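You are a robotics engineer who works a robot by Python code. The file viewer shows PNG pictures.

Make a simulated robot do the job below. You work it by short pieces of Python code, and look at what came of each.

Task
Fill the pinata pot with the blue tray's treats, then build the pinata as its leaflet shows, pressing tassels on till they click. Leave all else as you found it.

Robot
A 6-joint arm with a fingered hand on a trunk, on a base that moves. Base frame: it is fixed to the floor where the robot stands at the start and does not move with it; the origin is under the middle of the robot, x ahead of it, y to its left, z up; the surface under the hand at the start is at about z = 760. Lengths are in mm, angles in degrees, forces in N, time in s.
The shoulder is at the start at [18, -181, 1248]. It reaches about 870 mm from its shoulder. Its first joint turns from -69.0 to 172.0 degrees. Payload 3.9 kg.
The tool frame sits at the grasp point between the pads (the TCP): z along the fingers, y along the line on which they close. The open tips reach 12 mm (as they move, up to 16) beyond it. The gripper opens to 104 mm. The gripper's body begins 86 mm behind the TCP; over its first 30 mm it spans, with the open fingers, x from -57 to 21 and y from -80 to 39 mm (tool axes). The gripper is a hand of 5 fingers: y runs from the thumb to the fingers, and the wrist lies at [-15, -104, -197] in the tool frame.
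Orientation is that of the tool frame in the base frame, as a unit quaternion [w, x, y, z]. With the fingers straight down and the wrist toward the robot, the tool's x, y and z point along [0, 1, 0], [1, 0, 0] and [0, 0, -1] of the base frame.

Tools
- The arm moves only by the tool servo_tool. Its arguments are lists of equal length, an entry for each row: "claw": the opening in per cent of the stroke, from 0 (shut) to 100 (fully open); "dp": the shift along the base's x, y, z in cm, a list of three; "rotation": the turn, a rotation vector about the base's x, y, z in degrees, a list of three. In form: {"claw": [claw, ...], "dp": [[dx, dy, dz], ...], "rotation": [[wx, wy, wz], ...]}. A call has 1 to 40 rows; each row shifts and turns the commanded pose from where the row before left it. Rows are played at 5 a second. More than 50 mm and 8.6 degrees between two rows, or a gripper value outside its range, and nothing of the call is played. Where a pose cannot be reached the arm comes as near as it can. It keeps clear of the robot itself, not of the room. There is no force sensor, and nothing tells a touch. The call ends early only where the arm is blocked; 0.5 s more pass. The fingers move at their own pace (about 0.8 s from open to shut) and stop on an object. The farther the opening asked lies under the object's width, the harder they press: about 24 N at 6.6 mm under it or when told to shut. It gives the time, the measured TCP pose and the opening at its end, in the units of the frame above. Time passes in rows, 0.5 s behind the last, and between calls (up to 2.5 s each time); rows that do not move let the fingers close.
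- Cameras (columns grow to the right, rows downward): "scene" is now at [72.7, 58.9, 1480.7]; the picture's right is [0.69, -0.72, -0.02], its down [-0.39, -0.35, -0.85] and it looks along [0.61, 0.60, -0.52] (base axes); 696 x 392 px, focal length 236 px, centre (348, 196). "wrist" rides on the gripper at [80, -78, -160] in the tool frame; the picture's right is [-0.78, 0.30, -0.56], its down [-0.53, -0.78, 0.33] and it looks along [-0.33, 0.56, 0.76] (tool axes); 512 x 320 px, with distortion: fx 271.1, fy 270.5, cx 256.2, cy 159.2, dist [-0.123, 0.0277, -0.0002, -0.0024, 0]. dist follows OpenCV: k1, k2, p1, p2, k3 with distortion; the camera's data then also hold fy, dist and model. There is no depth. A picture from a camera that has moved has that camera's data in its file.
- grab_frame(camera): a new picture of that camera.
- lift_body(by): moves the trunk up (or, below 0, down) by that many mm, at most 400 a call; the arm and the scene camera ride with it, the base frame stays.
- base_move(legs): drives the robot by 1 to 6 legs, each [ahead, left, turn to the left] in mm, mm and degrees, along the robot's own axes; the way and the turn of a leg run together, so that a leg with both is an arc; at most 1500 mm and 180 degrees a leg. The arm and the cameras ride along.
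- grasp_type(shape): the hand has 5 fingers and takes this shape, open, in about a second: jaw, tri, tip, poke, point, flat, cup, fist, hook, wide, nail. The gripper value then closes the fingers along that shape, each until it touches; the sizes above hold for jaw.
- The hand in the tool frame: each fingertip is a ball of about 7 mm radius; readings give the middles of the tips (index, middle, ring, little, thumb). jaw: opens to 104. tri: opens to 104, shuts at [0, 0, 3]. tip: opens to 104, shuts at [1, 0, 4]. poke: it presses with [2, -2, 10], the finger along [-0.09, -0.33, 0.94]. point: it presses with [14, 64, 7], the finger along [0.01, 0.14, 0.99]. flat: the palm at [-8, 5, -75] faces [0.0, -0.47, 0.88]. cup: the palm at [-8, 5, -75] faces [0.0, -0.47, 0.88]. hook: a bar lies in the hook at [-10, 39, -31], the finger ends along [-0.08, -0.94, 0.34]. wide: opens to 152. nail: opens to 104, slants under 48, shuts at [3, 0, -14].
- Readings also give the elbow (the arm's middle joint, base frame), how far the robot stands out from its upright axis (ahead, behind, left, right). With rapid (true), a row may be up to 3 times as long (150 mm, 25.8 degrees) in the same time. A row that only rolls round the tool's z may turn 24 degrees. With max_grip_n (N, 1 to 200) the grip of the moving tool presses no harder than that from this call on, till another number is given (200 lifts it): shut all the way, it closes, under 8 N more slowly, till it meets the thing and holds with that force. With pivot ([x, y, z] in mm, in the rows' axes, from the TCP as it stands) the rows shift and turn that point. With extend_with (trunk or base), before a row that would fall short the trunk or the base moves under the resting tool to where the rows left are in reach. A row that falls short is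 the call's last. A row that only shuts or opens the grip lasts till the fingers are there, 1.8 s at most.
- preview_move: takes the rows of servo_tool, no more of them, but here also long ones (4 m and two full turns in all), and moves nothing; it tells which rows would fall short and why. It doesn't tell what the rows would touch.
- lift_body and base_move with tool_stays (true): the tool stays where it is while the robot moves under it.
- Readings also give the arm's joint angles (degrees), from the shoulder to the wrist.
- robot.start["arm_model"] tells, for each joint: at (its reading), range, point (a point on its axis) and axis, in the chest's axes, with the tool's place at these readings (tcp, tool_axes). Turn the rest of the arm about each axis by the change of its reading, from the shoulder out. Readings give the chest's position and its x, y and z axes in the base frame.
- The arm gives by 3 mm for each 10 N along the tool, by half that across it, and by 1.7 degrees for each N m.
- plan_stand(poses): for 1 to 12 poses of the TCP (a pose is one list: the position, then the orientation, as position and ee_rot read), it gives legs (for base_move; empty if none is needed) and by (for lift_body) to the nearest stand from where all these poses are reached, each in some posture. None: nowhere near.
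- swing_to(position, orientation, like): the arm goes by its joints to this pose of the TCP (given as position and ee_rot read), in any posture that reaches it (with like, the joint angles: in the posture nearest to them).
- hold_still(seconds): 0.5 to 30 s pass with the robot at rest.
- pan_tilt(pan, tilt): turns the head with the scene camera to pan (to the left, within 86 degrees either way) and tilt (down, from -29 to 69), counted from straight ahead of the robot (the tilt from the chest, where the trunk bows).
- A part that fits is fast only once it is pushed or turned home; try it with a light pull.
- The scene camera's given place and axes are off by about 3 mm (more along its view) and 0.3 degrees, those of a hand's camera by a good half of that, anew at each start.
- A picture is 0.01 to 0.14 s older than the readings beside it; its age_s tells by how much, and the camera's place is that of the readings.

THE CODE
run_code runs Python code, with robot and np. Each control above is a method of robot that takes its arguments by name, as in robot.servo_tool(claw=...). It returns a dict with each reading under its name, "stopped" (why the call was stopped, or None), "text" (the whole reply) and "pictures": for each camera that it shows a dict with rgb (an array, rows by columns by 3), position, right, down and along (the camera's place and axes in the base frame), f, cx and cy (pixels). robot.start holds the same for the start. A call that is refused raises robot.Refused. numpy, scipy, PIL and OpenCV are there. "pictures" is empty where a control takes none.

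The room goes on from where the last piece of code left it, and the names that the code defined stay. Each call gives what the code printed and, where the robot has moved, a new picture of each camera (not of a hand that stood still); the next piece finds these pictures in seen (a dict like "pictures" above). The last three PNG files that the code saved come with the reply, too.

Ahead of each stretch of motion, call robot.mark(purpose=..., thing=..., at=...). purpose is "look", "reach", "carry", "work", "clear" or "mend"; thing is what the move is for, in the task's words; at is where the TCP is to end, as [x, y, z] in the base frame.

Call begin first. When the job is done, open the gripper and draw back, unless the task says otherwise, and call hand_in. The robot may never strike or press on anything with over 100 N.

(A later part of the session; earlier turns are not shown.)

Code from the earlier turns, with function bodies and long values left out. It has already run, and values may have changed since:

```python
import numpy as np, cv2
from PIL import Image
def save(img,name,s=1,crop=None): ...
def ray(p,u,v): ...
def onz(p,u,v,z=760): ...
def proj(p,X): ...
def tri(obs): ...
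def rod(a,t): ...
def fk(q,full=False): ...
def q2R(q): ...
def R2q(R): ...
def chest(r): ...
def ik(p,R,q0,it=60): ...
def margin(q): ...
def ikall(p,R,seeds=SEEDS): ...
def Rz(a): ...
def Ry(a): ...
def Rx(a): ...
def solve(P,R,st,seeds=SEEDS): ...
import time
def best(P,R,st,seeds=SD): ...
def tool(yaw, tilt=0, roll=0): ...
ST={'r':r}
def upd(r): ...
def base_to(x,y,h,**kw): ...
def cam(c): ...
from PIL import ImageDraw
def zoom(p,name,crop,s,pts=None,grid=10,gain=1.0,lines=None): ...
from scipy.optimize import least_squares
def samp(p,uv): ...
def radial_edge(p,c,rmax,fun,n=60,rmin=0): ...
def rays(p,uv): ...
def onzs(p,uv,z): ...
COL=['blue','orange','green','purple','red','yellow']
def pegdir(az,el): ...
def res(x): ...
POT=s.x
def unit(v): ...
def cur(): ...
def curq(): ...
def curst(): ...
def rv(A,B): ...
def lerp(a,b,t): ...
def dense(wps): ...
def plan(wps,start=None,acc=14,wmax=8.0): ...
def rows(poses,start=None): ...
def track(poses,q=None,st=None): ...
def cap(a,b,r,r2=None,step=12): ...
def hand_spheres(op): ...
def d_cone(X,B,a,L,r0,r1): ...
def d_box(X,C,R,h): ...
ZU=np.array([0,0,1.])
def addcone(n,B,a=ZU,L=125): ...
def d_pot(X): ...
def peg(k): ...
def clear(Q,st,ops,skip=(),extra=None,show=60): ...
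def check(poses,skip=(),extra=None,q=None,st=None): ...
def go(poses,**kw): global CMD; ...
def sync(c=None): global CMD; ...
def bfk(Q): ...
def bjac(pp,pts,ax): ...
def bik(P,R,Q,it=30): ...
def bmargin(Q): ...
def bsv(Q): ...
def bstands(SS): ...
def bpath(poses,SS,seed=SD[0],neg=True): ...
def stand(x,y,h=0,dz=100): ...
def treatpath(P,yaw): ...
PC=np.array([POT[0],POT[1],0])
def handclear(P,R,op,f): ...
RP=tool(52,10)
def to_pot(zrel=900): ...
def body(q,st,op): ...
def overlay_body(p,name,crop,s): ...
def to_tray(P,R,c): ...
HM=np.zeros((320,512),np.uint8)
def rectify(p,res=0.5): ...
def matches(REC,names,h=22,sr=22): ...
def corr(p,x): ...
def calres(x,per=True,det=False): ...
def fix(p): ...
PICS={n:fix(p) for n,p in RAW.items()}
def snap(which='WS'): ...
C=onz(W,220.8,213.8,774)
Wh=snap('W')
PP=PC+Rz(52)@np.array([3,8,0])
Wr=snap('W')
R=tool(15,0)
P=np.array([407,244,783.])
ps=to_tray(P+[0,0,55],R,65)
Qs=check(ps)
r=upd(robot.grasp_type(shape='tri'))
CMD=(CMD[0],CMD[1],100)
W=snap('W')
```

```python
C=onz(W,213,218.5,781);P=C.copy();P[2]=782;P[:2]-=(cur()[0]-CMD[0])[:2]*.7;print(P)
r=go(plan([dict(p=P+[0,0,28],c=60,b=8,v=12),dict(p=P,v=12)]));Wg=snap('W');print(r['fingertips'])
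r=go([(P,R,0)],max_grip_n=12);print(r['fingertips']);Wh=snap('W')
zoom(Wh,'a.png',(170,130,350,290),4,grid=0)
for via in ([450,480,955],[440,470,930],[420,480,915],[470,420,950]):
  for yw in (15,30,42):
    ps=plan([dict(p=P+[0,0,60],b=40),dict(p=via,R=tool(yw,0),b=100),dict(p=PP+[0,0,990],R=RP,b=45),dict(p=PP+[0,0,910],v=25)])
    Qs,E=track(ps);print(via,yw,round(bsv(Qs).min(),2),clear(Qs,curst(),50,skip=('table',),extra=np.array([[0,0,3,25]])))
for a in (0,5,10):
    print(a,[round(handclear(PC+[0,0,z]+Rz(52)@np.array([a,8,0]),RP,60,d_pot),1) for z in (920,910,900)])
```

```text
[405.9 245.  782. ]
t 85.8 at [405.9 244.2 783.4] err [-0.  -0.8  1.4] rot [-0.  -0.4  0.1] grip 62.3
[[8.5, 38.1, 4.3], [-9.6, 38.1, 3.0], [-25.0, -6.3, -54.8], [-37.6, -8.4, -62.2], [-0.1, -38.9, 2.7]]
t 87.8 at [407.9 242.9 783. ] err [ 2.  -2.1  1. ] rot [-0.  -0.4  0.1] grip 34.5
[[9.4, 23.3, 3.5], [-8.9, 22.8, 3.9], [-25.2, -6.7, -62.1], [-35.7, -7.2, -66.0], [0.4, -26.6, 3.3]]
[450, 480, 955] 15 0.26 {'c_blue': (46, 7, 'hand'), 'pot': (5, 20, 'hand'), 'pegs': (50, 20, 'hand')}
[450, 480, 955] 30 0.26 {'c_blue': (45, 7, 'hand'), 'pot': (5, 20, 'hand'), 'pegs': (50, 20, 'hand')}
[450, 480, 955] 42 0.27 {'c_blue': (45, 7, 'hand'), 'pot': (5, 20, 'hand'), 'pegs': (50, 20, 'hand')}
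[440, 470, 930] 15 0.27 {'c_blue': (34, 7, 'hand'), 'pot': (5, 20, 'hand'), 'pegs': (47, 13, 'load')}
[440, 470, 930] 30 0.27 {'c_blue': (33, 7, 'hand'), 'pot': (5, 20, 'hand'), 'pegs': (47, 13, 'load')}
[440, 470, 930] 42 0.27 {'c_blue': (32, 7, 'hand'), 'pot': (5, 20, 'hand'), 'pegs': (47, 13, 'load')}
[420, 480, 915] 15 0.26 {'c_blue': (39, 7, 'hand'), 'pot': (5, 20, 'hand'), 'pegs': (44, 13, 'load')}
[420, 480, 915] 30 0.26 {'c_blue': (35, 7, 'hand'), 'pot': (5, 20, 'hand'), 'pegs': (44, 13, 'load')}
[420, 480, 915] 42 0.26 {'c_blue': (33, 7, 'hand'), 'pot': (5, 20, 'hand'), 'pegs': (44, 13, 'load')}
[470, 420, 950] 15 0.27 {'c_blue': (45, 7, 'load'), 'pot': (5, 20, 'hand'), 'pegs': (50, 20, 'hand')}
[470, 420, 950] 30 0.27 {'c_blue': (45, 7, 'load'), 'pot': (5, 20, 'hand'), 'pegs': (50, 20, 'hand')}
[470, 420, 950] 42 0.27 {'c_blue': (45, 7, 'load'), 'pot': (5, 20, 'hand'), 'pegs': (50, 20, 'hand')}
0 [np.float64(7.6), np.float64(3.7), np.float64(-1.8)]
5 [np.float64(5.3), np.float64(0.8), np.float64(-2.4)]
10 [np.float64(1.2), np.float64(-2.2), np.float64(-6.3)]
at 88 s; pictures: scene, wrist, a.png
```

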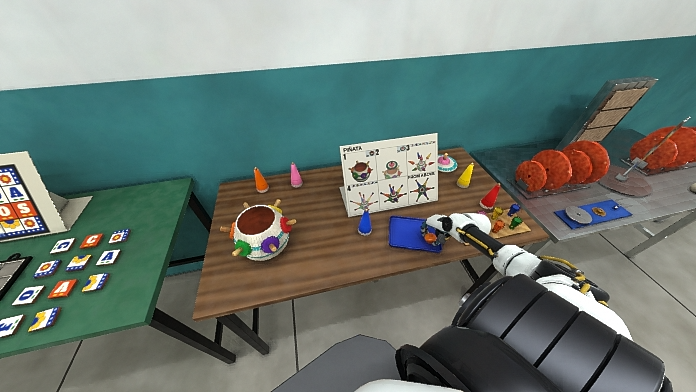

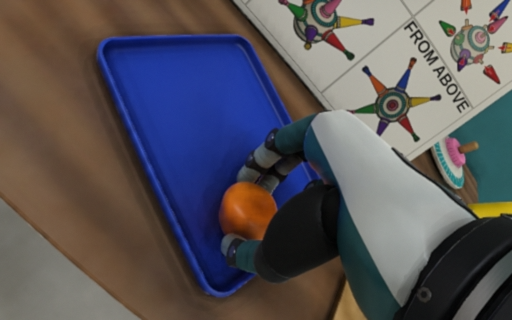

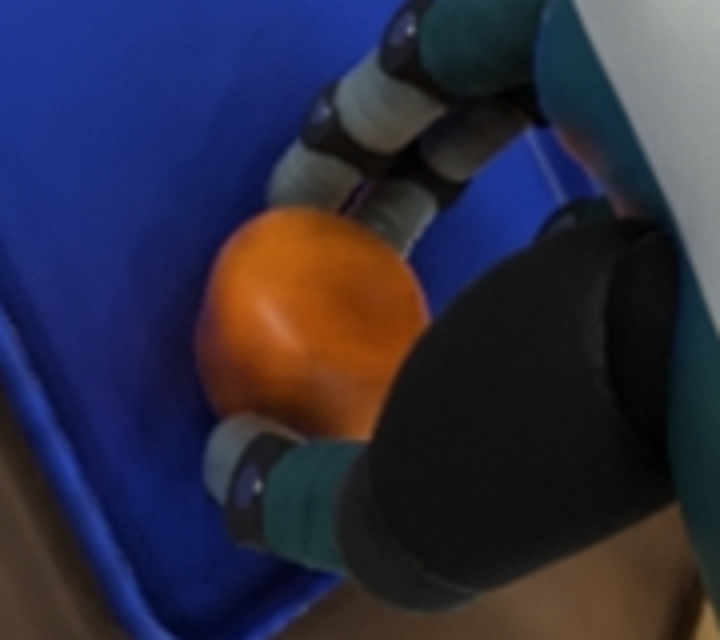

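```python
PP=PC+Rz(52)@np.array([0,7,0])
robot.mark(purpose='carry',thing="tangerine into the pinata pot",at=(PP+[0,0,905]).tolist())
ps=plan([dict(p=P+[0,0,60],b=40),dict(p=[450,470,955],R=tool(32,0),b=100),dict(p=PP+[0,0,990],R=RP,b=45),dict(p=PP+[0,0,905],v=25)])
check(ps,skip=('table',));r=go(ps);print(r['fingertips']);W,S=snap()
assert r['grip_width']>25
r=go([(CMD[0],CMD[1],53)]);Wr=snap('W');save(W['rgb'],'a.png',1.5)
```

```text
rows 21 ikerr 0.0002 margin 11 maxdq 11 qend [ 37. -11.  57.  14. -53. -33.] clear {'pot': (15, 20, 'hand'), 'pegs': (59, 20, 'hand')}
t 92.5 at [528.1 867.9 905.1] err [ 0.7 -1.4  0.1] rot [ 0.  -0.5  0. ] grip 34.8
[[9.4, 23.3, 3.5], [-8.9, 22.8, 3.9], [-24.9, -5.0, -64.8], [-37.3, -6.1, -70.5], [0.4, -26.6, 3.3]]
t 94.5 at [528.3 867.4 905.8] err [ 0.9 -1.9  0.8] rot [ 0.  -0.5  0. ] grip 55.7
at 94 s; pictures: scene, wrist, a.png
```

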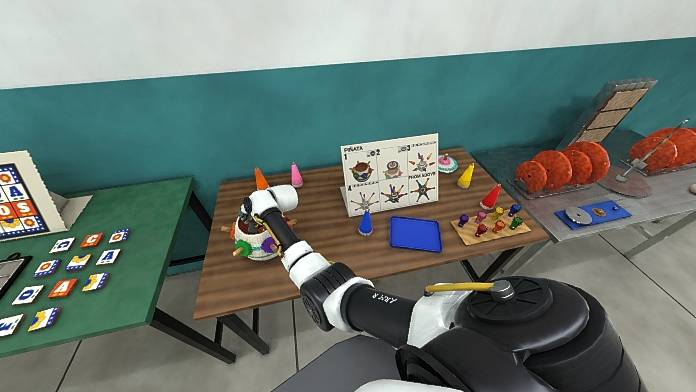

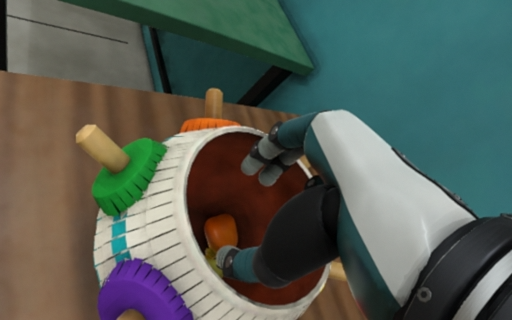

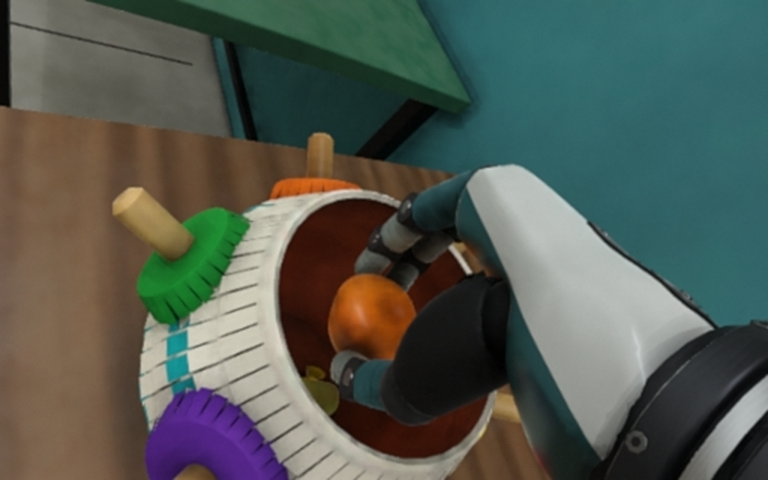

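```python
def ask(poses):
    a=robot.plan_stand(poses=[list(map(float,P))+R2q(R) for P,R in poses])
    if a['legs'] is None: return None
    x,y,h=ST['r']['robot x, y, heading']
    for l in a['legs']:
        d=Rz(h+l[2]/2)@np.array([l[0],l[1],0]);x+=d[0];y+=d[1];h+=l[2]
    return (round(x),round(y),round(h),a['by'])
for P,R in (((836,-47,805),tool(0,0)),((836,-47,805),tool(0,20)),((866,733,840),tool(0,0)),((866,733,840),tool(0,30)),((866,350,840),tool(0,0)),((940,500,780),tool(0,0)),((1000,500,780),tool(0,0)),((1080,500,800),tool(0,0)),((1150,500,800),tool(0,30))):
    print(P,ask([(P,R)]))
```

```text
(836, -47, 805) (124, 299, 20, -300.0)
(836, -47, 805) (98, 370, 20, -300.0)
(866, 733, 840) (137, 703, 20, -300.0)
(866, 733, 840) (66, 678, 20, -300.0)
(866, 350, 840) (117, 537, 20, -300.0)
(940, 500, 780) (137, 703, 35, -400.0)
(1000, 500, 780) (137, 703, 35, -400.0)
(1080, 500, 800) None
(1150, 500, 800) None
at 94 s; pictures: scene, wrist
```

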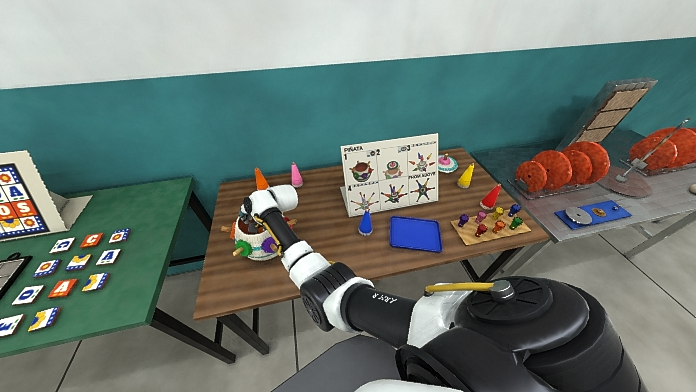

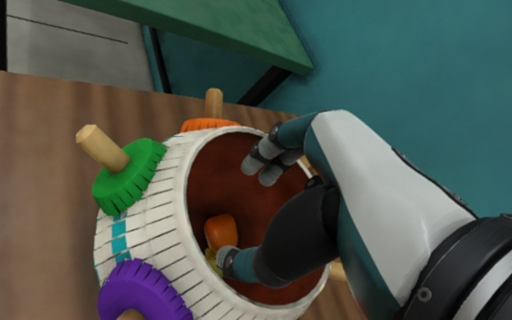

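```python
def basis(a):
    e=unit(np.cross(a,[0.13,0.21,0.97]) if abs(a[2])<.9 else np.cross(a,[1,0,0]));return e,np.cross(a,e)
def sil(O,B,a,t0,r0,t1,r1,n=10):
    # returns X, tangent, outward
    t=np.linspace(t0,t1,n);r=np.linspace(r0,r1,n);ta=(r0-r1)/(t1-t0)
    d=B+np.outer(t,a)-O;da=d@a;dp=d-np.outer(da,a);L=np.linalg.norm(dp,axis=1);e=dp/L[:,None];f=np.cross(a,e)
    c=np.clip((-r-ta*da)/L,-.999,.999);s=np.sqrt(1-c*c);o=[]
    for sg in (1,-1):
        u=e*c[:,None]+sg*f*s[:,None];o.append((B+np.outer(t,a)+u*r[:,None],a-ta*u,u+ta*a))
    return [np.vstack(z) for z in zip(*o)]
def circ(O,C,a,r,n=36,part=None,lim=0.0):
    # part: 'near' / 'far' half relative to the camera
    d=O-C;e=unit(d-(d@a)*a);f=np.cross(a,e)
    if part is None: ph=np.linspace(0,2*np.pi,n,endpoint=False)
    else: ph=np.linspace(-np.pi/2+lim,np.pi/2-lim,n)+(0 if part=='near' else np.pi)
    u=np.outer(np.cos(ph),e)+np.outer(np.sin(ph),f);return C+r*u,np.cross(a,u),u
def hsv(c): return cv2.cvtColor(np.clip(c,0,255).astype(np.uint8).reshape(-1,1,3),cv2.COLOR_RGB2HSV)[:,0].astype(float)
def iscol(c,k):
    h,s,v=hsv(c).T;h=h*2
    R={'red':(345,10,170,25),'orange':(14,33,190,50),'yellow':(42,62,150,35),'green':(105,160,130,18),'blue':(212,240,150,30),'purple':(255,290,120,20),'pink':(308,345,70,40),'teal':(170,195,120,50)}
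    if k=='white': return (s<75)&(v>60)
    if k=='wood': return (h>22)&(h<48)&(s>70)&(s<200)&(v>55)
    if k=='clay': return ((h<22)|(h>350))&(s>130)&(v<130)
    if k is None: return np.ones(len(h),bool)
    a,b,sm,vm=R[k];return (((h>=a)&(h<=b)) if a<b else ((h>=a)|(h<=b)))&(s>sm)&(v>vm)
def find_edges(p,X,T,U,cin,cout=None,k=4,thr=4,mask=None,din=1.8):
    uv=np.atleast_2d(proj(p,X));t=np.atleast_2d(proj(p,X+T*.2))-uv;t/=np.linalg.norm(t,axis=1)[:,None]+1e-9
    n=np.c_[-t[:,1],t[:,0]];o=np.atleast_2d(proj(p,X+U*.2))-uv;n*=np.sign((n*o).sum(1))[:,None]
    s=np.arange(-k-3,k+3.01,.25);G=uv[:,None,None]+s[None,:,None,None]*n[:,None,None]+np.array([-1,0,1])[None,None,:,None]*t[:,None,None]
    C=samp(p,G).mean(2);g=np.linalg.norm(C[:,4:]-C[:,:-4],axis=2);sg=s[2:-2];g=np.apply_along_axis(lambda z:np.convolve(z,[.25,.5,.25],'same'),1,g)
    di=int(round(din*4));N=len(uv);E=uv.copy();ok=np.zeros(N,bool);H,W=p['rgb'].shape[:2]
    Ci=iscol(C.reshape(-1,3),cin).reshape(N,-1);Co=iscol(C.reshape(-1,3),cout).reshape(N,-1) if cout else (~Ci if cin else Ci)
    for i in range(N):
        j=np.where((g[i,1:-1]>=g[i,:-2])&(g[i,1:-1]>g[i,2:])&(g[i,1:-1]>thr)&(np.abs(sg[1:-1])<=k))[0]+1
        j=[m for m in j if Ci[i,m+2-di] and (Co[i,m+2+di] or cin=='wood')]
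        if not j: continue
        m=max(j,key=lambda m:g[i,m]*np.exp(-.5*(sg[m]/k)**2));den=g[i,m-1]-2*g[i,m]+g[i,m+1]
        E[i]=uv[i]+n[i]*(sg[m]+(.25*(g[i,m-1]-g[i,m+1])/(2*den) if den<0 else 0))
        x,y=E[i];ok[i]=2<x<W-3 and 2<y<H-3 and (mask is None or not mask[int(y),int(x)]) and (X[i]-p['position'])@p['along']>0
    return E,n,ok
def fit(model,x0,views,prior=None,ks=(5,3,2),sig=.35,shift=None,mask=HM,thr=4,verbose=True):
    # model(x,p)-> list of (X,T,U,cin,cout); shift = sigma(mm,deg) of each picture's own pose error
    x=np.array(x0,float);nx=len(x);V=len(views)
    if shift: x=np.r_[x,np.zeros(6*V)]
    camf=lambda x,i: corr(views[i],x[nx+6*i:nx+6*i+6]) if shift else views[i]
    for k in ks:
        D=[]
        for i in range(V):
            p=camf(x,i);F=model(x[:nx],p);o=[find_edges(p,*f[:3],*f[3:],k=k if 'dist' in p else min(k,2),mask=mask if 'dist' in p else None,thr=thr,din=1.8 if 'dist' in p else 1.25) for f in F]
            D.append([np.concatenate(z) for z in zip(*o)])
        def one(x,i):
            p=camf(x,i);E,n,ok=D[i]
            if not ok.any(): return np.zeros(0)
            X=np.vstack([f[0] for f in model(x[:nx],p)])[ok];return ((np.atleast_2d(proj(p,X))-E[ok])*n[ok]).sum(1)/sig
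        def res(x):
            e=[one(x,i) for i in range(V)];e=np.concatenate(e);e=np.sign(e)*np.sqrt(2*np.log1p(e*e/2))
            o=[e*.6]
            if prior is not None: o.append(prior(x[:nx]))
            if shift: o.append((x[nx:].reshape(-1,6)/np.repeat(shift,3)).ravel())
            return np.concatenate(o)
        s=least_squares(res,x,x_scale=1.0,max_nfev=15);x=s.x
    try: sd=np.sqrt(np.diag(np.linalg.inv(s.jac.T@s.jac)))
    except Exception: sd=x*np.nan
    if verbose: print('n/med px',[(int(D[i][2].sum()),round(float(np.median(np.abs(one(x,i))))*sig,2) if D[i][2].any() else None) for i in range(V)])
    FIT.update(x=x,D=D,cams=[camf(x,i) for i in range(V)],model=model,nx=nx,sd=sd[:nx])
    return x[:nx],sd[:nx]
FIT={}
def showfit(i,name,s=5,pad=14,crop=None,gain=1.2):
    p=FIT['cams'][i];F=FIT['model'](FIT['x'][:FIT['nx']],p);uv=np.atleast_2d(proj(p,np.vstack([f[0] for f in F])));E,n,ok=FIT['D'][i]
    H,W=p['rgb'].shape[:2];ins=(uv[:,0]>0)&(uv[:,0]<W)&(uv[:,1]>0)&(uv[:,1]<H)
    if crop is None: crop=np.r_[uv[ins].min(0)-pad,uv[ins].max(0)+pad]
    x0,y0=max(int(crop[0]),0),max(int(crop[1]),0)
    im=zoom(p,None,crop,s,grid=0,gain=gain);d=ImageDraw.Draw(im)
    for (u,v),o in zip(uv,ok):
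        x,y=(u-x0+.5)*s,(v-y0+.5)*s;d.ellipse([x-1.3,y-1.3,x+1.3,y+1.3],fill=(0,255,255) if o else (255,0,255))
    if name: im.save(name)
    return im
def potmodel(x,p):
    cx,cy,zr,rr,az,el,rb,zb,L,rp,rro=x[:11];O=p['position'];F=[(*circ(O,np.array([cx,cy,zr]),ZU,rr,48),'clay','white')]
    for i,k in enumerate(COL):
        a=pegdir(az+60*i,el);B=np.array([cx,cy,zb])+rb*pegdir(az+60*i,0)
        F.append((*sil(O,B,a,12,rp,L-4,rp,5),'wood',None))
        vis=unit(p.get('O0',O)-p.get('B0',{}).get(k,B))
        F.append((*circ(O,B,a,rro,14,'far',.25),k,None) if p['front'][k] else (*circ(O,B,a,rro,14,'near',.25),k,None))
        X,T,U=circ(O,B+L*a,a,rp-1.5,3,'far' if p['front'][k] else 'near',1.2);F.append((X,T,U*.3+a,'wood',None))
    return F
def prep(p):
    p['front']={k:unit(p['position']-peg(k)[0])@peg(k)[1]>0 for k in COL};return p
print(PICS.keys())
VW=[prep(PICS[n]) for n in ('W2','W3','W4','W8','W9','W13','W18','W22','W27','W28','S2','S1')  if n in PICS]
x0=np.r_[POT,7,27.5];x0[:2]=[531.5,863]
t=time.time();x,sd=fit(potmodel,x0,VW,shift=(.6,.1),ks=(6,3,2));print(time.time()-t);np.set_printoptions(precision=2);print(x,sd,FIT['x'][11:].reshape(-1,6))
showfit(0,'a.png',5);showfit(3,'b.png',4);showfit(2,'c.png',6)
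```

```text
dict_keys(['S0', 'W0', 'S1', 'S2', 'W2', 'S3', 'W3', 'S4', 'W4', 'S5', 'W5', 'S6', 'W6', 'W7', 'W8', 'S8', 'W9', 'W10', 'S10', 'W11', 'W12', 'S12', 'W13', 'W14', 'S14', 'W15', 'W16', 'W17', 'W18', 'S18', 'W19', 'W20', 'W21', 'W22', 'W23', 'S23', 'W24', 'W25', 'W26', 'W27', 'W28', 'S28', 'W29'])
n/med px [(187, 0.13), (190, 0.15), (183, 0.15), (83, 0.15), (69, 0.13), (71, 0.09), (70, 0.13), (0, None), (0, None), (75, 0.14), (173, 0.16), (166, 0.24)]
104.07043218612671
[535.47 862.75 915.71  62.68  24.54  24.75  97.61 873.86  33.79   7.99  26.25] [0.35 0.27 0.41 0.1  0.04 0.14 0.17 0.47 0.12 0.04 0.15] [[-0.22 -0.01 -0.05  0.   -0.07 -0.02]
 [-0.08 -0.37  0.61 -0.    0.06  0.01]
 [-0.15  0.36  0.03 -0.1  -0.03 -0.02]
 [ 0.76 -0.    0.13  0.01  0.06 -0.07]
 [-0.15 -0.21  0.06  0.05 -0.02  0.01]
 [-0.08 -0.23  0.17  0.01 -0.02  0.  ]
 [-0.67  0.84 -0.32 -0.05 -0.04  0.02]
 [-0.   -0.    0.   -0.    0.    0.  ]
 [ 0.    0.    0.   -0.   -0.    0.  ]
 [ 0.54 -0.33 -0.65  0.07  0.04 -0.02]
 [-0.31 -0.09 -0.03  0.05 -0.03  0.03]
 [ 0.05  0.01 -0.03  0.03  0.01  0.03]]
at 94 s; pictures: a.png, b.png, c.png
```

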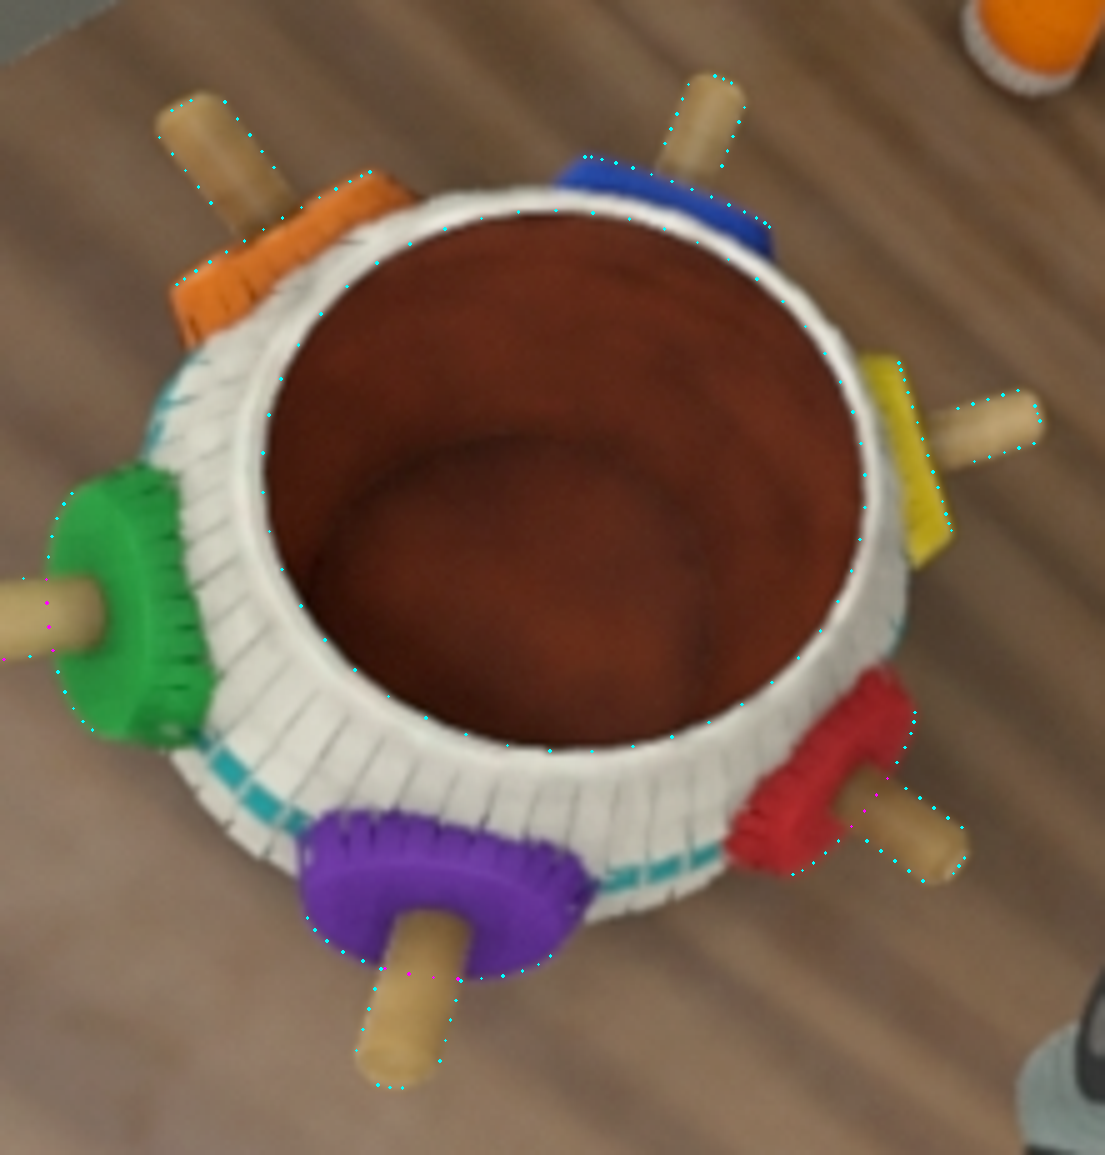

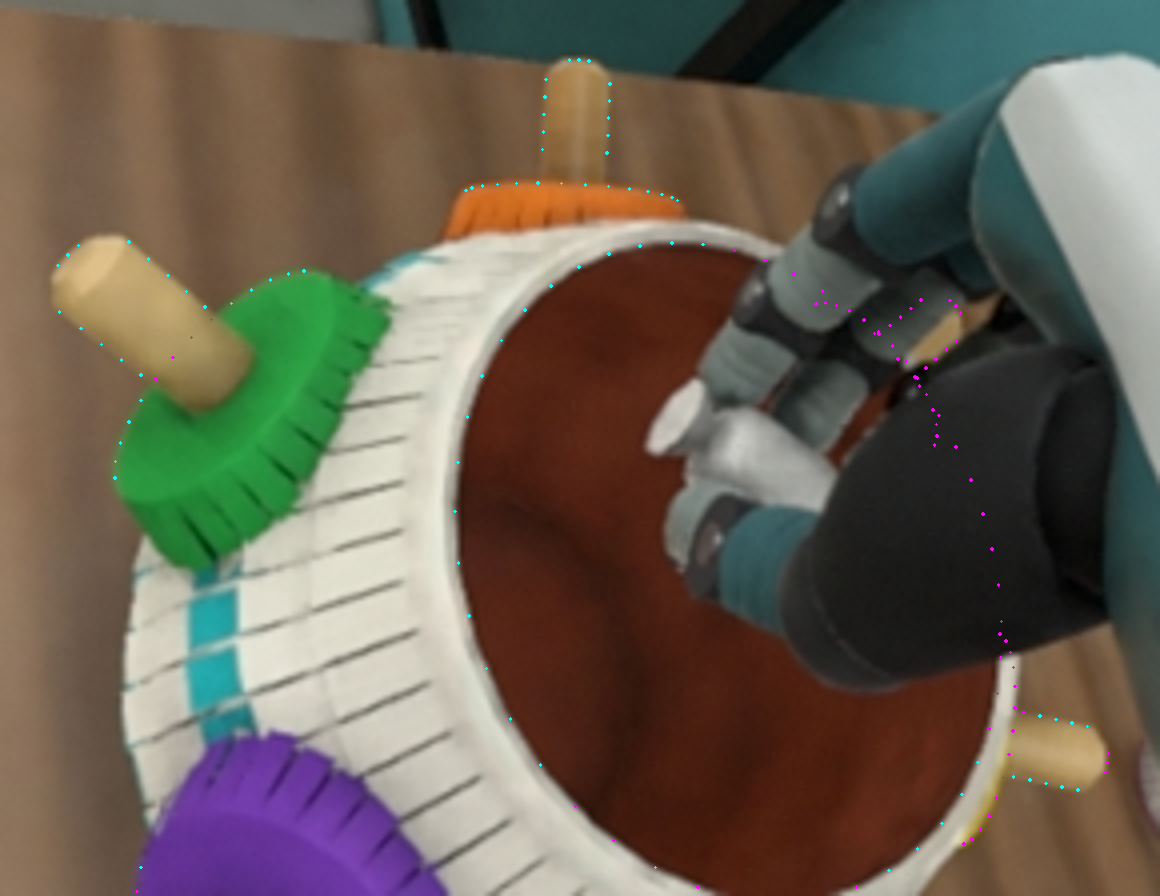

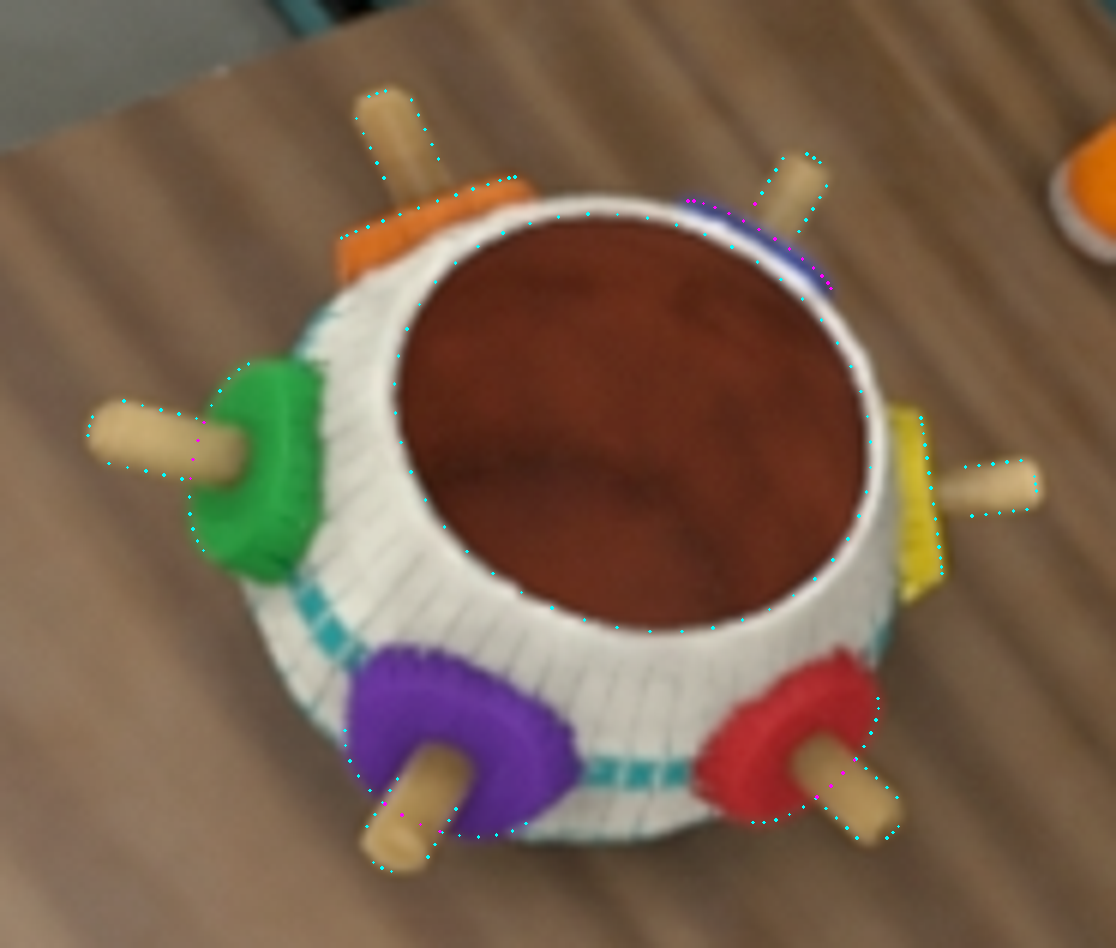

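```python
POT=x[:9].copy();POT[5]=24.9;POTX=x.copy()
def fit(model,x0,views,prior=None,ks=(5,3,2),sig=.35,shift=None,mask=HM,thr=4,verbose=True,it=4):
    x=np.array(x0,float);nx=len(x);V=len(views);S=np.zeros((V,6))
    for k in ks:
        D=[]
        for i in range(V):
            p=corr(views[i],S[i]);F=model(x,p);w='dist' in p;mk=p.get('mask',mask if w else None)
            o=[find_edges(p,*f[:3],*f[3:5],k=k if w else min(k,2),mask=mk,thr=thr,din=(f[5] if len(f)>5 else 1.8) if w else 1.25) for f in F]
            D.append([np.concatenate(z) for z in zip(*o)])
        def one(x,s,i):
            E,n,ok=D[i]
            if not ok.any(): return np.zeros(0)
            p=corr(views[i],s);X=np.vstack([f[0] for f in model(x,p)])[ok];return ((np.atleast_2d(proj(p,X))-E[ok])*n[ok]).sum(1)/sig
        for _ in range(it):
            N=nx+6*V;A=np.zeros((N,N));b=np.zeros(N)
            for i in range(V):
                e=one(x,S[i],i)
                if not len(e): continue
                J=np.zeros((len(e),N))
                for j in range(nx):
                    xx=x.copy();xx[j]+=1e-3;J[:,j]=(one(xx,S[i],i)-e)/1e-3
                if shift:
                    for j in range(6):
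                        ss=S[i].copy();ss[j]+=1e-3;J[:,nx+6*i+j]=(one(x,ss,i)-e)/1e-3
                c=max(1.5,np.median(np.abs(e))*2);w=.36/(1+(e/c)**2);A+=J.T@(J*w[:,None]);b-=J.T@(w*e)
            if prior is not None:
                e=prior(x);J=np.array([(prior(x+np.eye(nx)[j]*1e-3)-e)/1e-3 for j in range(nx)]).T;A[:nx,:nx]+=J.T@J;b[:nx]-=J.T@e
            ws=np.tile(1/np.repeat(shift,3)**2,V) if shift else np.full(6*V,1e9)
            A[np.arange(nx,N),np.arange(nx,N)]+=ws;b[nx:]-=ws*S.ravel();A[np.arange(nx),np.arange(nx)]+=1e-3
            d=np.linalg.solve(A,b);x+=d[:nx];S+=d[nx:].reshape(-1,6)
    sd=np.sqrt(np.diag(np.linalg.inv(A)))[:nx]
    if verbose: print('n/med px',[(int(D[i][2].sum()),round(float(np.median(np.abs(one(x,S[i],i))))*sig,2) if D[i][2].any() else None) for i in range(V)])
    FIT.update(x=x,S=S,D=D,cams=[corr(views[i],S[i]) for i in range(V)],model=model,nx=nx,sd=sd)
    return x,sd
a=zoom(PICS['W6'],None,(190,10,305,125),7,gain=1.3);b=zoom(PICS['W5'],None,(75,205,180,318),7,gain=1.3)
def hcat(ims,name):
    im=Image.new('RGB',(sum(i.width for i in ims),max(i.height for i in ims)));x=0
    for i in ims: im.paste(i,(x,0));x+=i.width
    im.save(name)
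hcat([a,b],'a.png')
hcat([zoom(PICS['W16'],None,(320,0,440,175),6,gain=1.3),zoom(PICS['W24'],None,(300,260,380,320),8,gain=1.5)],'b.png')
hcat([zoom(PICS['W0'],None,(130,30,220,150),8,gain=1.2),zoom(PICS['W26'],None,(420,125,490,200),9,gain=1.3)],'c.png')
```

```text
at 94 s; pictures: a.png, b.png, c.png
```

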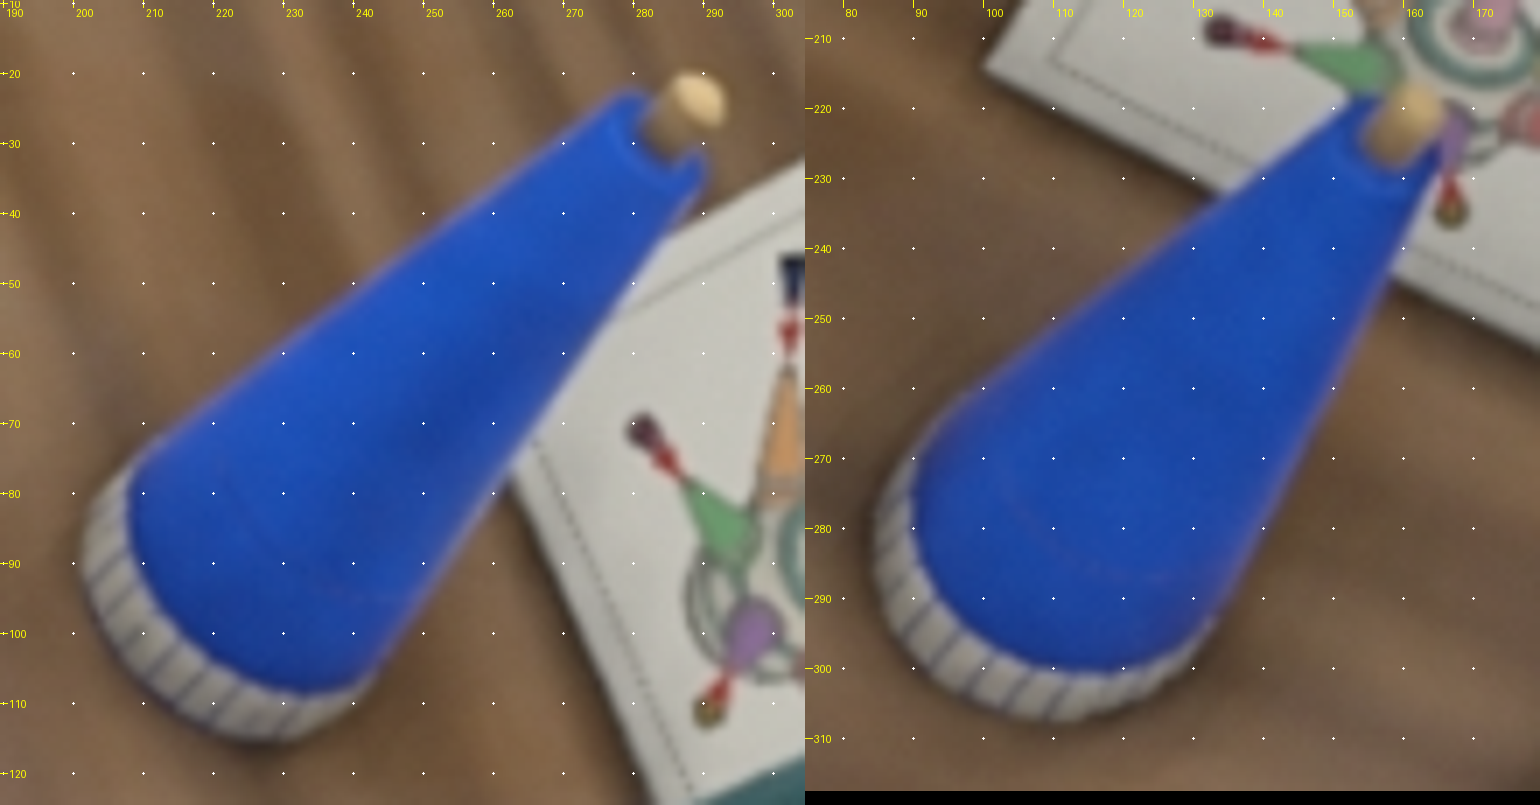

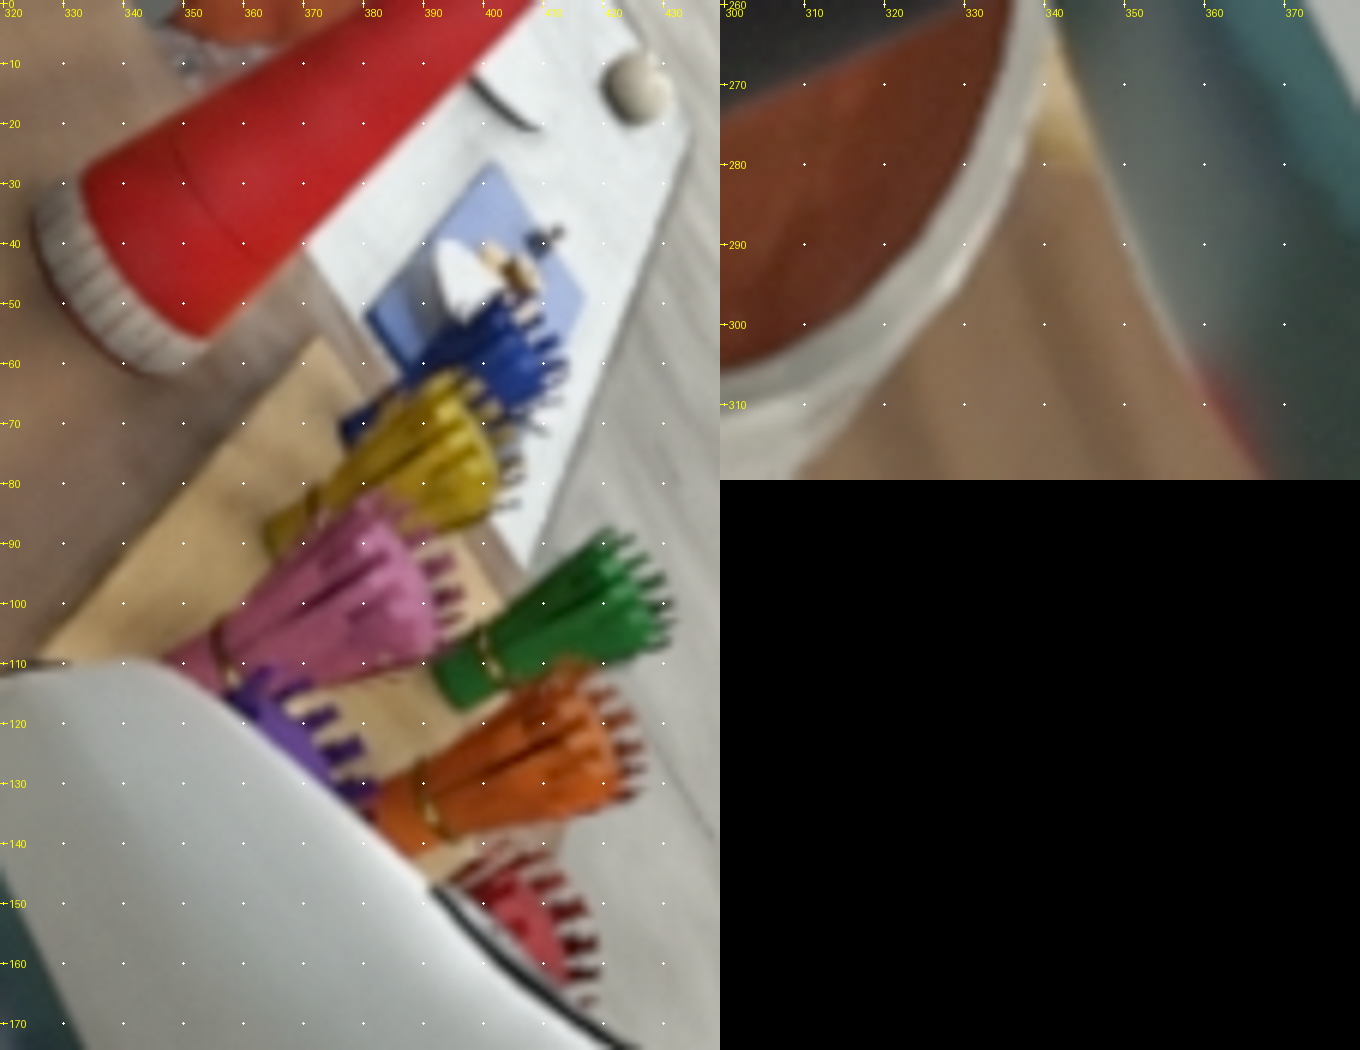

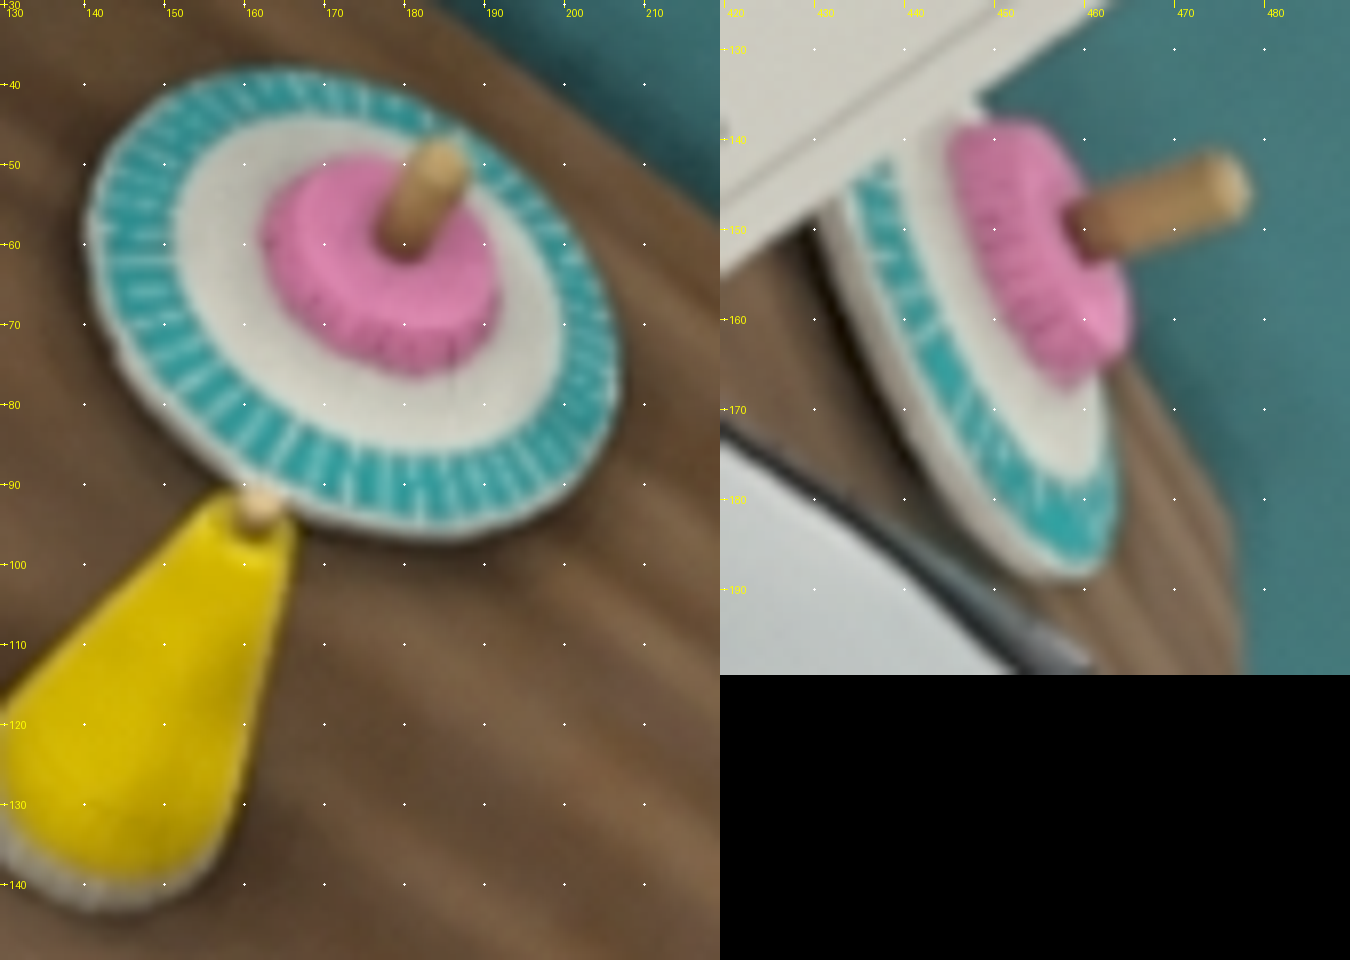

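```python
def conefeat(p,B,a,k,g,front=True,tip=True):
    r0,hb,r1,H,rt,rp,Ht=g;O=p['position'];rr=lambda t:r1+(rt-r1)*(t-hb)/(H-hb)
    F=[(*sil(O,B,a,hb+4,rr(hb+4),H-3,rr(H-3),16),k,None)]
    F.append((*circ(O,B+hb*a,a,r1,12,'near',.3),k,'white'))
    X,T,U=circ(O,B,a,r0,12,'near',.3);F.append((X,T,U*.3-a,'white',None))
    F[1]=(F[1][0],F[1][1],F[1][2]*.3-a,k,'white')
    if tip:
        F.append((*sil(O,B,a,H+5,rp,Ht-1.5,rp,2),'wood',None))
        X,T,U=circ(O,B+Ht*a,a,rp-.7,3,'far',.9);F.append((X,T,U*.3+a,'wood',None))
    return F
CN=['blue','red','yellow','orange','pink','purple']
seenin={'blue':['W5','W6','W7','W10','W25','S1','S8'],'red':['W0','W10','W15','W16','W20','S1','S8'],'yellow':['W0','W10','W14','S1','S8'],'orange':['W2','W3','W4','S1','S2'],'pink':['W2','W3','W4','W5','S1','S8'],'purple':['W0','S0','S1']}
vn=sorted(set(sum(seenin.values(),[])));VW=[dict(PICS[n],name=n) for n in vn]
def cm(x,p):
    F=[]
    for i,k in enumerate(CN):
        if p['name'] in seenin[k]: F+=conefeat(p,np.r_[x[8+2*i:10+2*i],x[7]],ZU,k,x[:7])
    return F
x0=np.r_[27.5,10,26,112,8,4.5,122,758,515,477,521,-97,672,-69,868,900,868,731,866,112]
x,sd=fit(cm,x0,VW,shift=(.6,.1),ks=(7,4,2,2));print(vn,x,sd,FIT['S'])
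hcat([showfit(vn.index('W6'),None,6),showfit(vn.index('W2'),None,6)],'a.png');showfit(vn.index('W0'),'b.png',5);
```

```text
n/med px [(28, 0.17), (286, 0.14), (42, 0.17), (183, 0.14), (111, 0.15), (115, 0.28), (50, 0.24), (51, 0.33), (50, 0.17), (81, 0.17), (53, 0.38), (19, 0.12), (82, 0.11), (74, 0.1), (119, 0.18), (60, 0.17), (46, 0.18)]
['S0', 'S1', 'S2', 'S8', 'W0', 'W10', 'W14', 'W15', 'W16', 'W2', 'W20', 'W25', 'W3', 'W4', 'W5', 'W6', 'W7'] [ 27.82  13.39  26.57  92.83  12.68   3.44 128.99 760.94 513.   473.84 521.4  -99.05 668.34 -70.59 858.93 883.8  857.63 721.64 859.1  108.87] [ 0.18  0.25  0.08 31.1   5.48  0.16  0.33  0.46  0.34  0.29  0.38  0.47  0.49  0.48  0.78  0.53  0.73  0.45  0.85  0.57] [[-0.02  0.05  0.   -0.03 -0.01  0.01]
 [ 0.11 -0.11 -0.17 -0.   -0.    0.01]
 [-0.05  0.01  0.03 -0.01 -0.03 -0.  ]
 [-0.08  0.15 -0.17 -0.04  0.01 -0.01]
 [ 0.32  0.32  0.33 -0.06  0.09 -0.02]
 [ 0.53 -0.78  0.69 -0.11  0.08  0.09]
 [-0.36 -0.09  0.43 -0.03 -0.09 -0.05]
 [-0.16 -0.04 -0.44  0.04  0.   -0.02]
 [-0.18 -0.24 -0.4   0.08 -0.01 -0.03]
 [-0.27 -0.    0.04 -0.01 -0.08 -0.  ]
 [ 0.13  0.31 -0.57 -0.02  0.08  0.04]
 [-0.21  0.04 -0.12  0.   -0.03 -0.02]
 [-0.01  0.09  0.17 -0.03  0.02 -0.03]
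 [-0.28  0.42  0.15 -0.16 -0.09 -0.03]
 [ 0.16  0.87  0.4  -0.13  0.09 -0.06]
 [-0.7  -1.06 -0.4   0.17 -0.11 -0.02]
 [ 0.62 -0.26 -0.41  0.06  0.07  0.05]]
at 94 s; pictures: a.png, b.png
```

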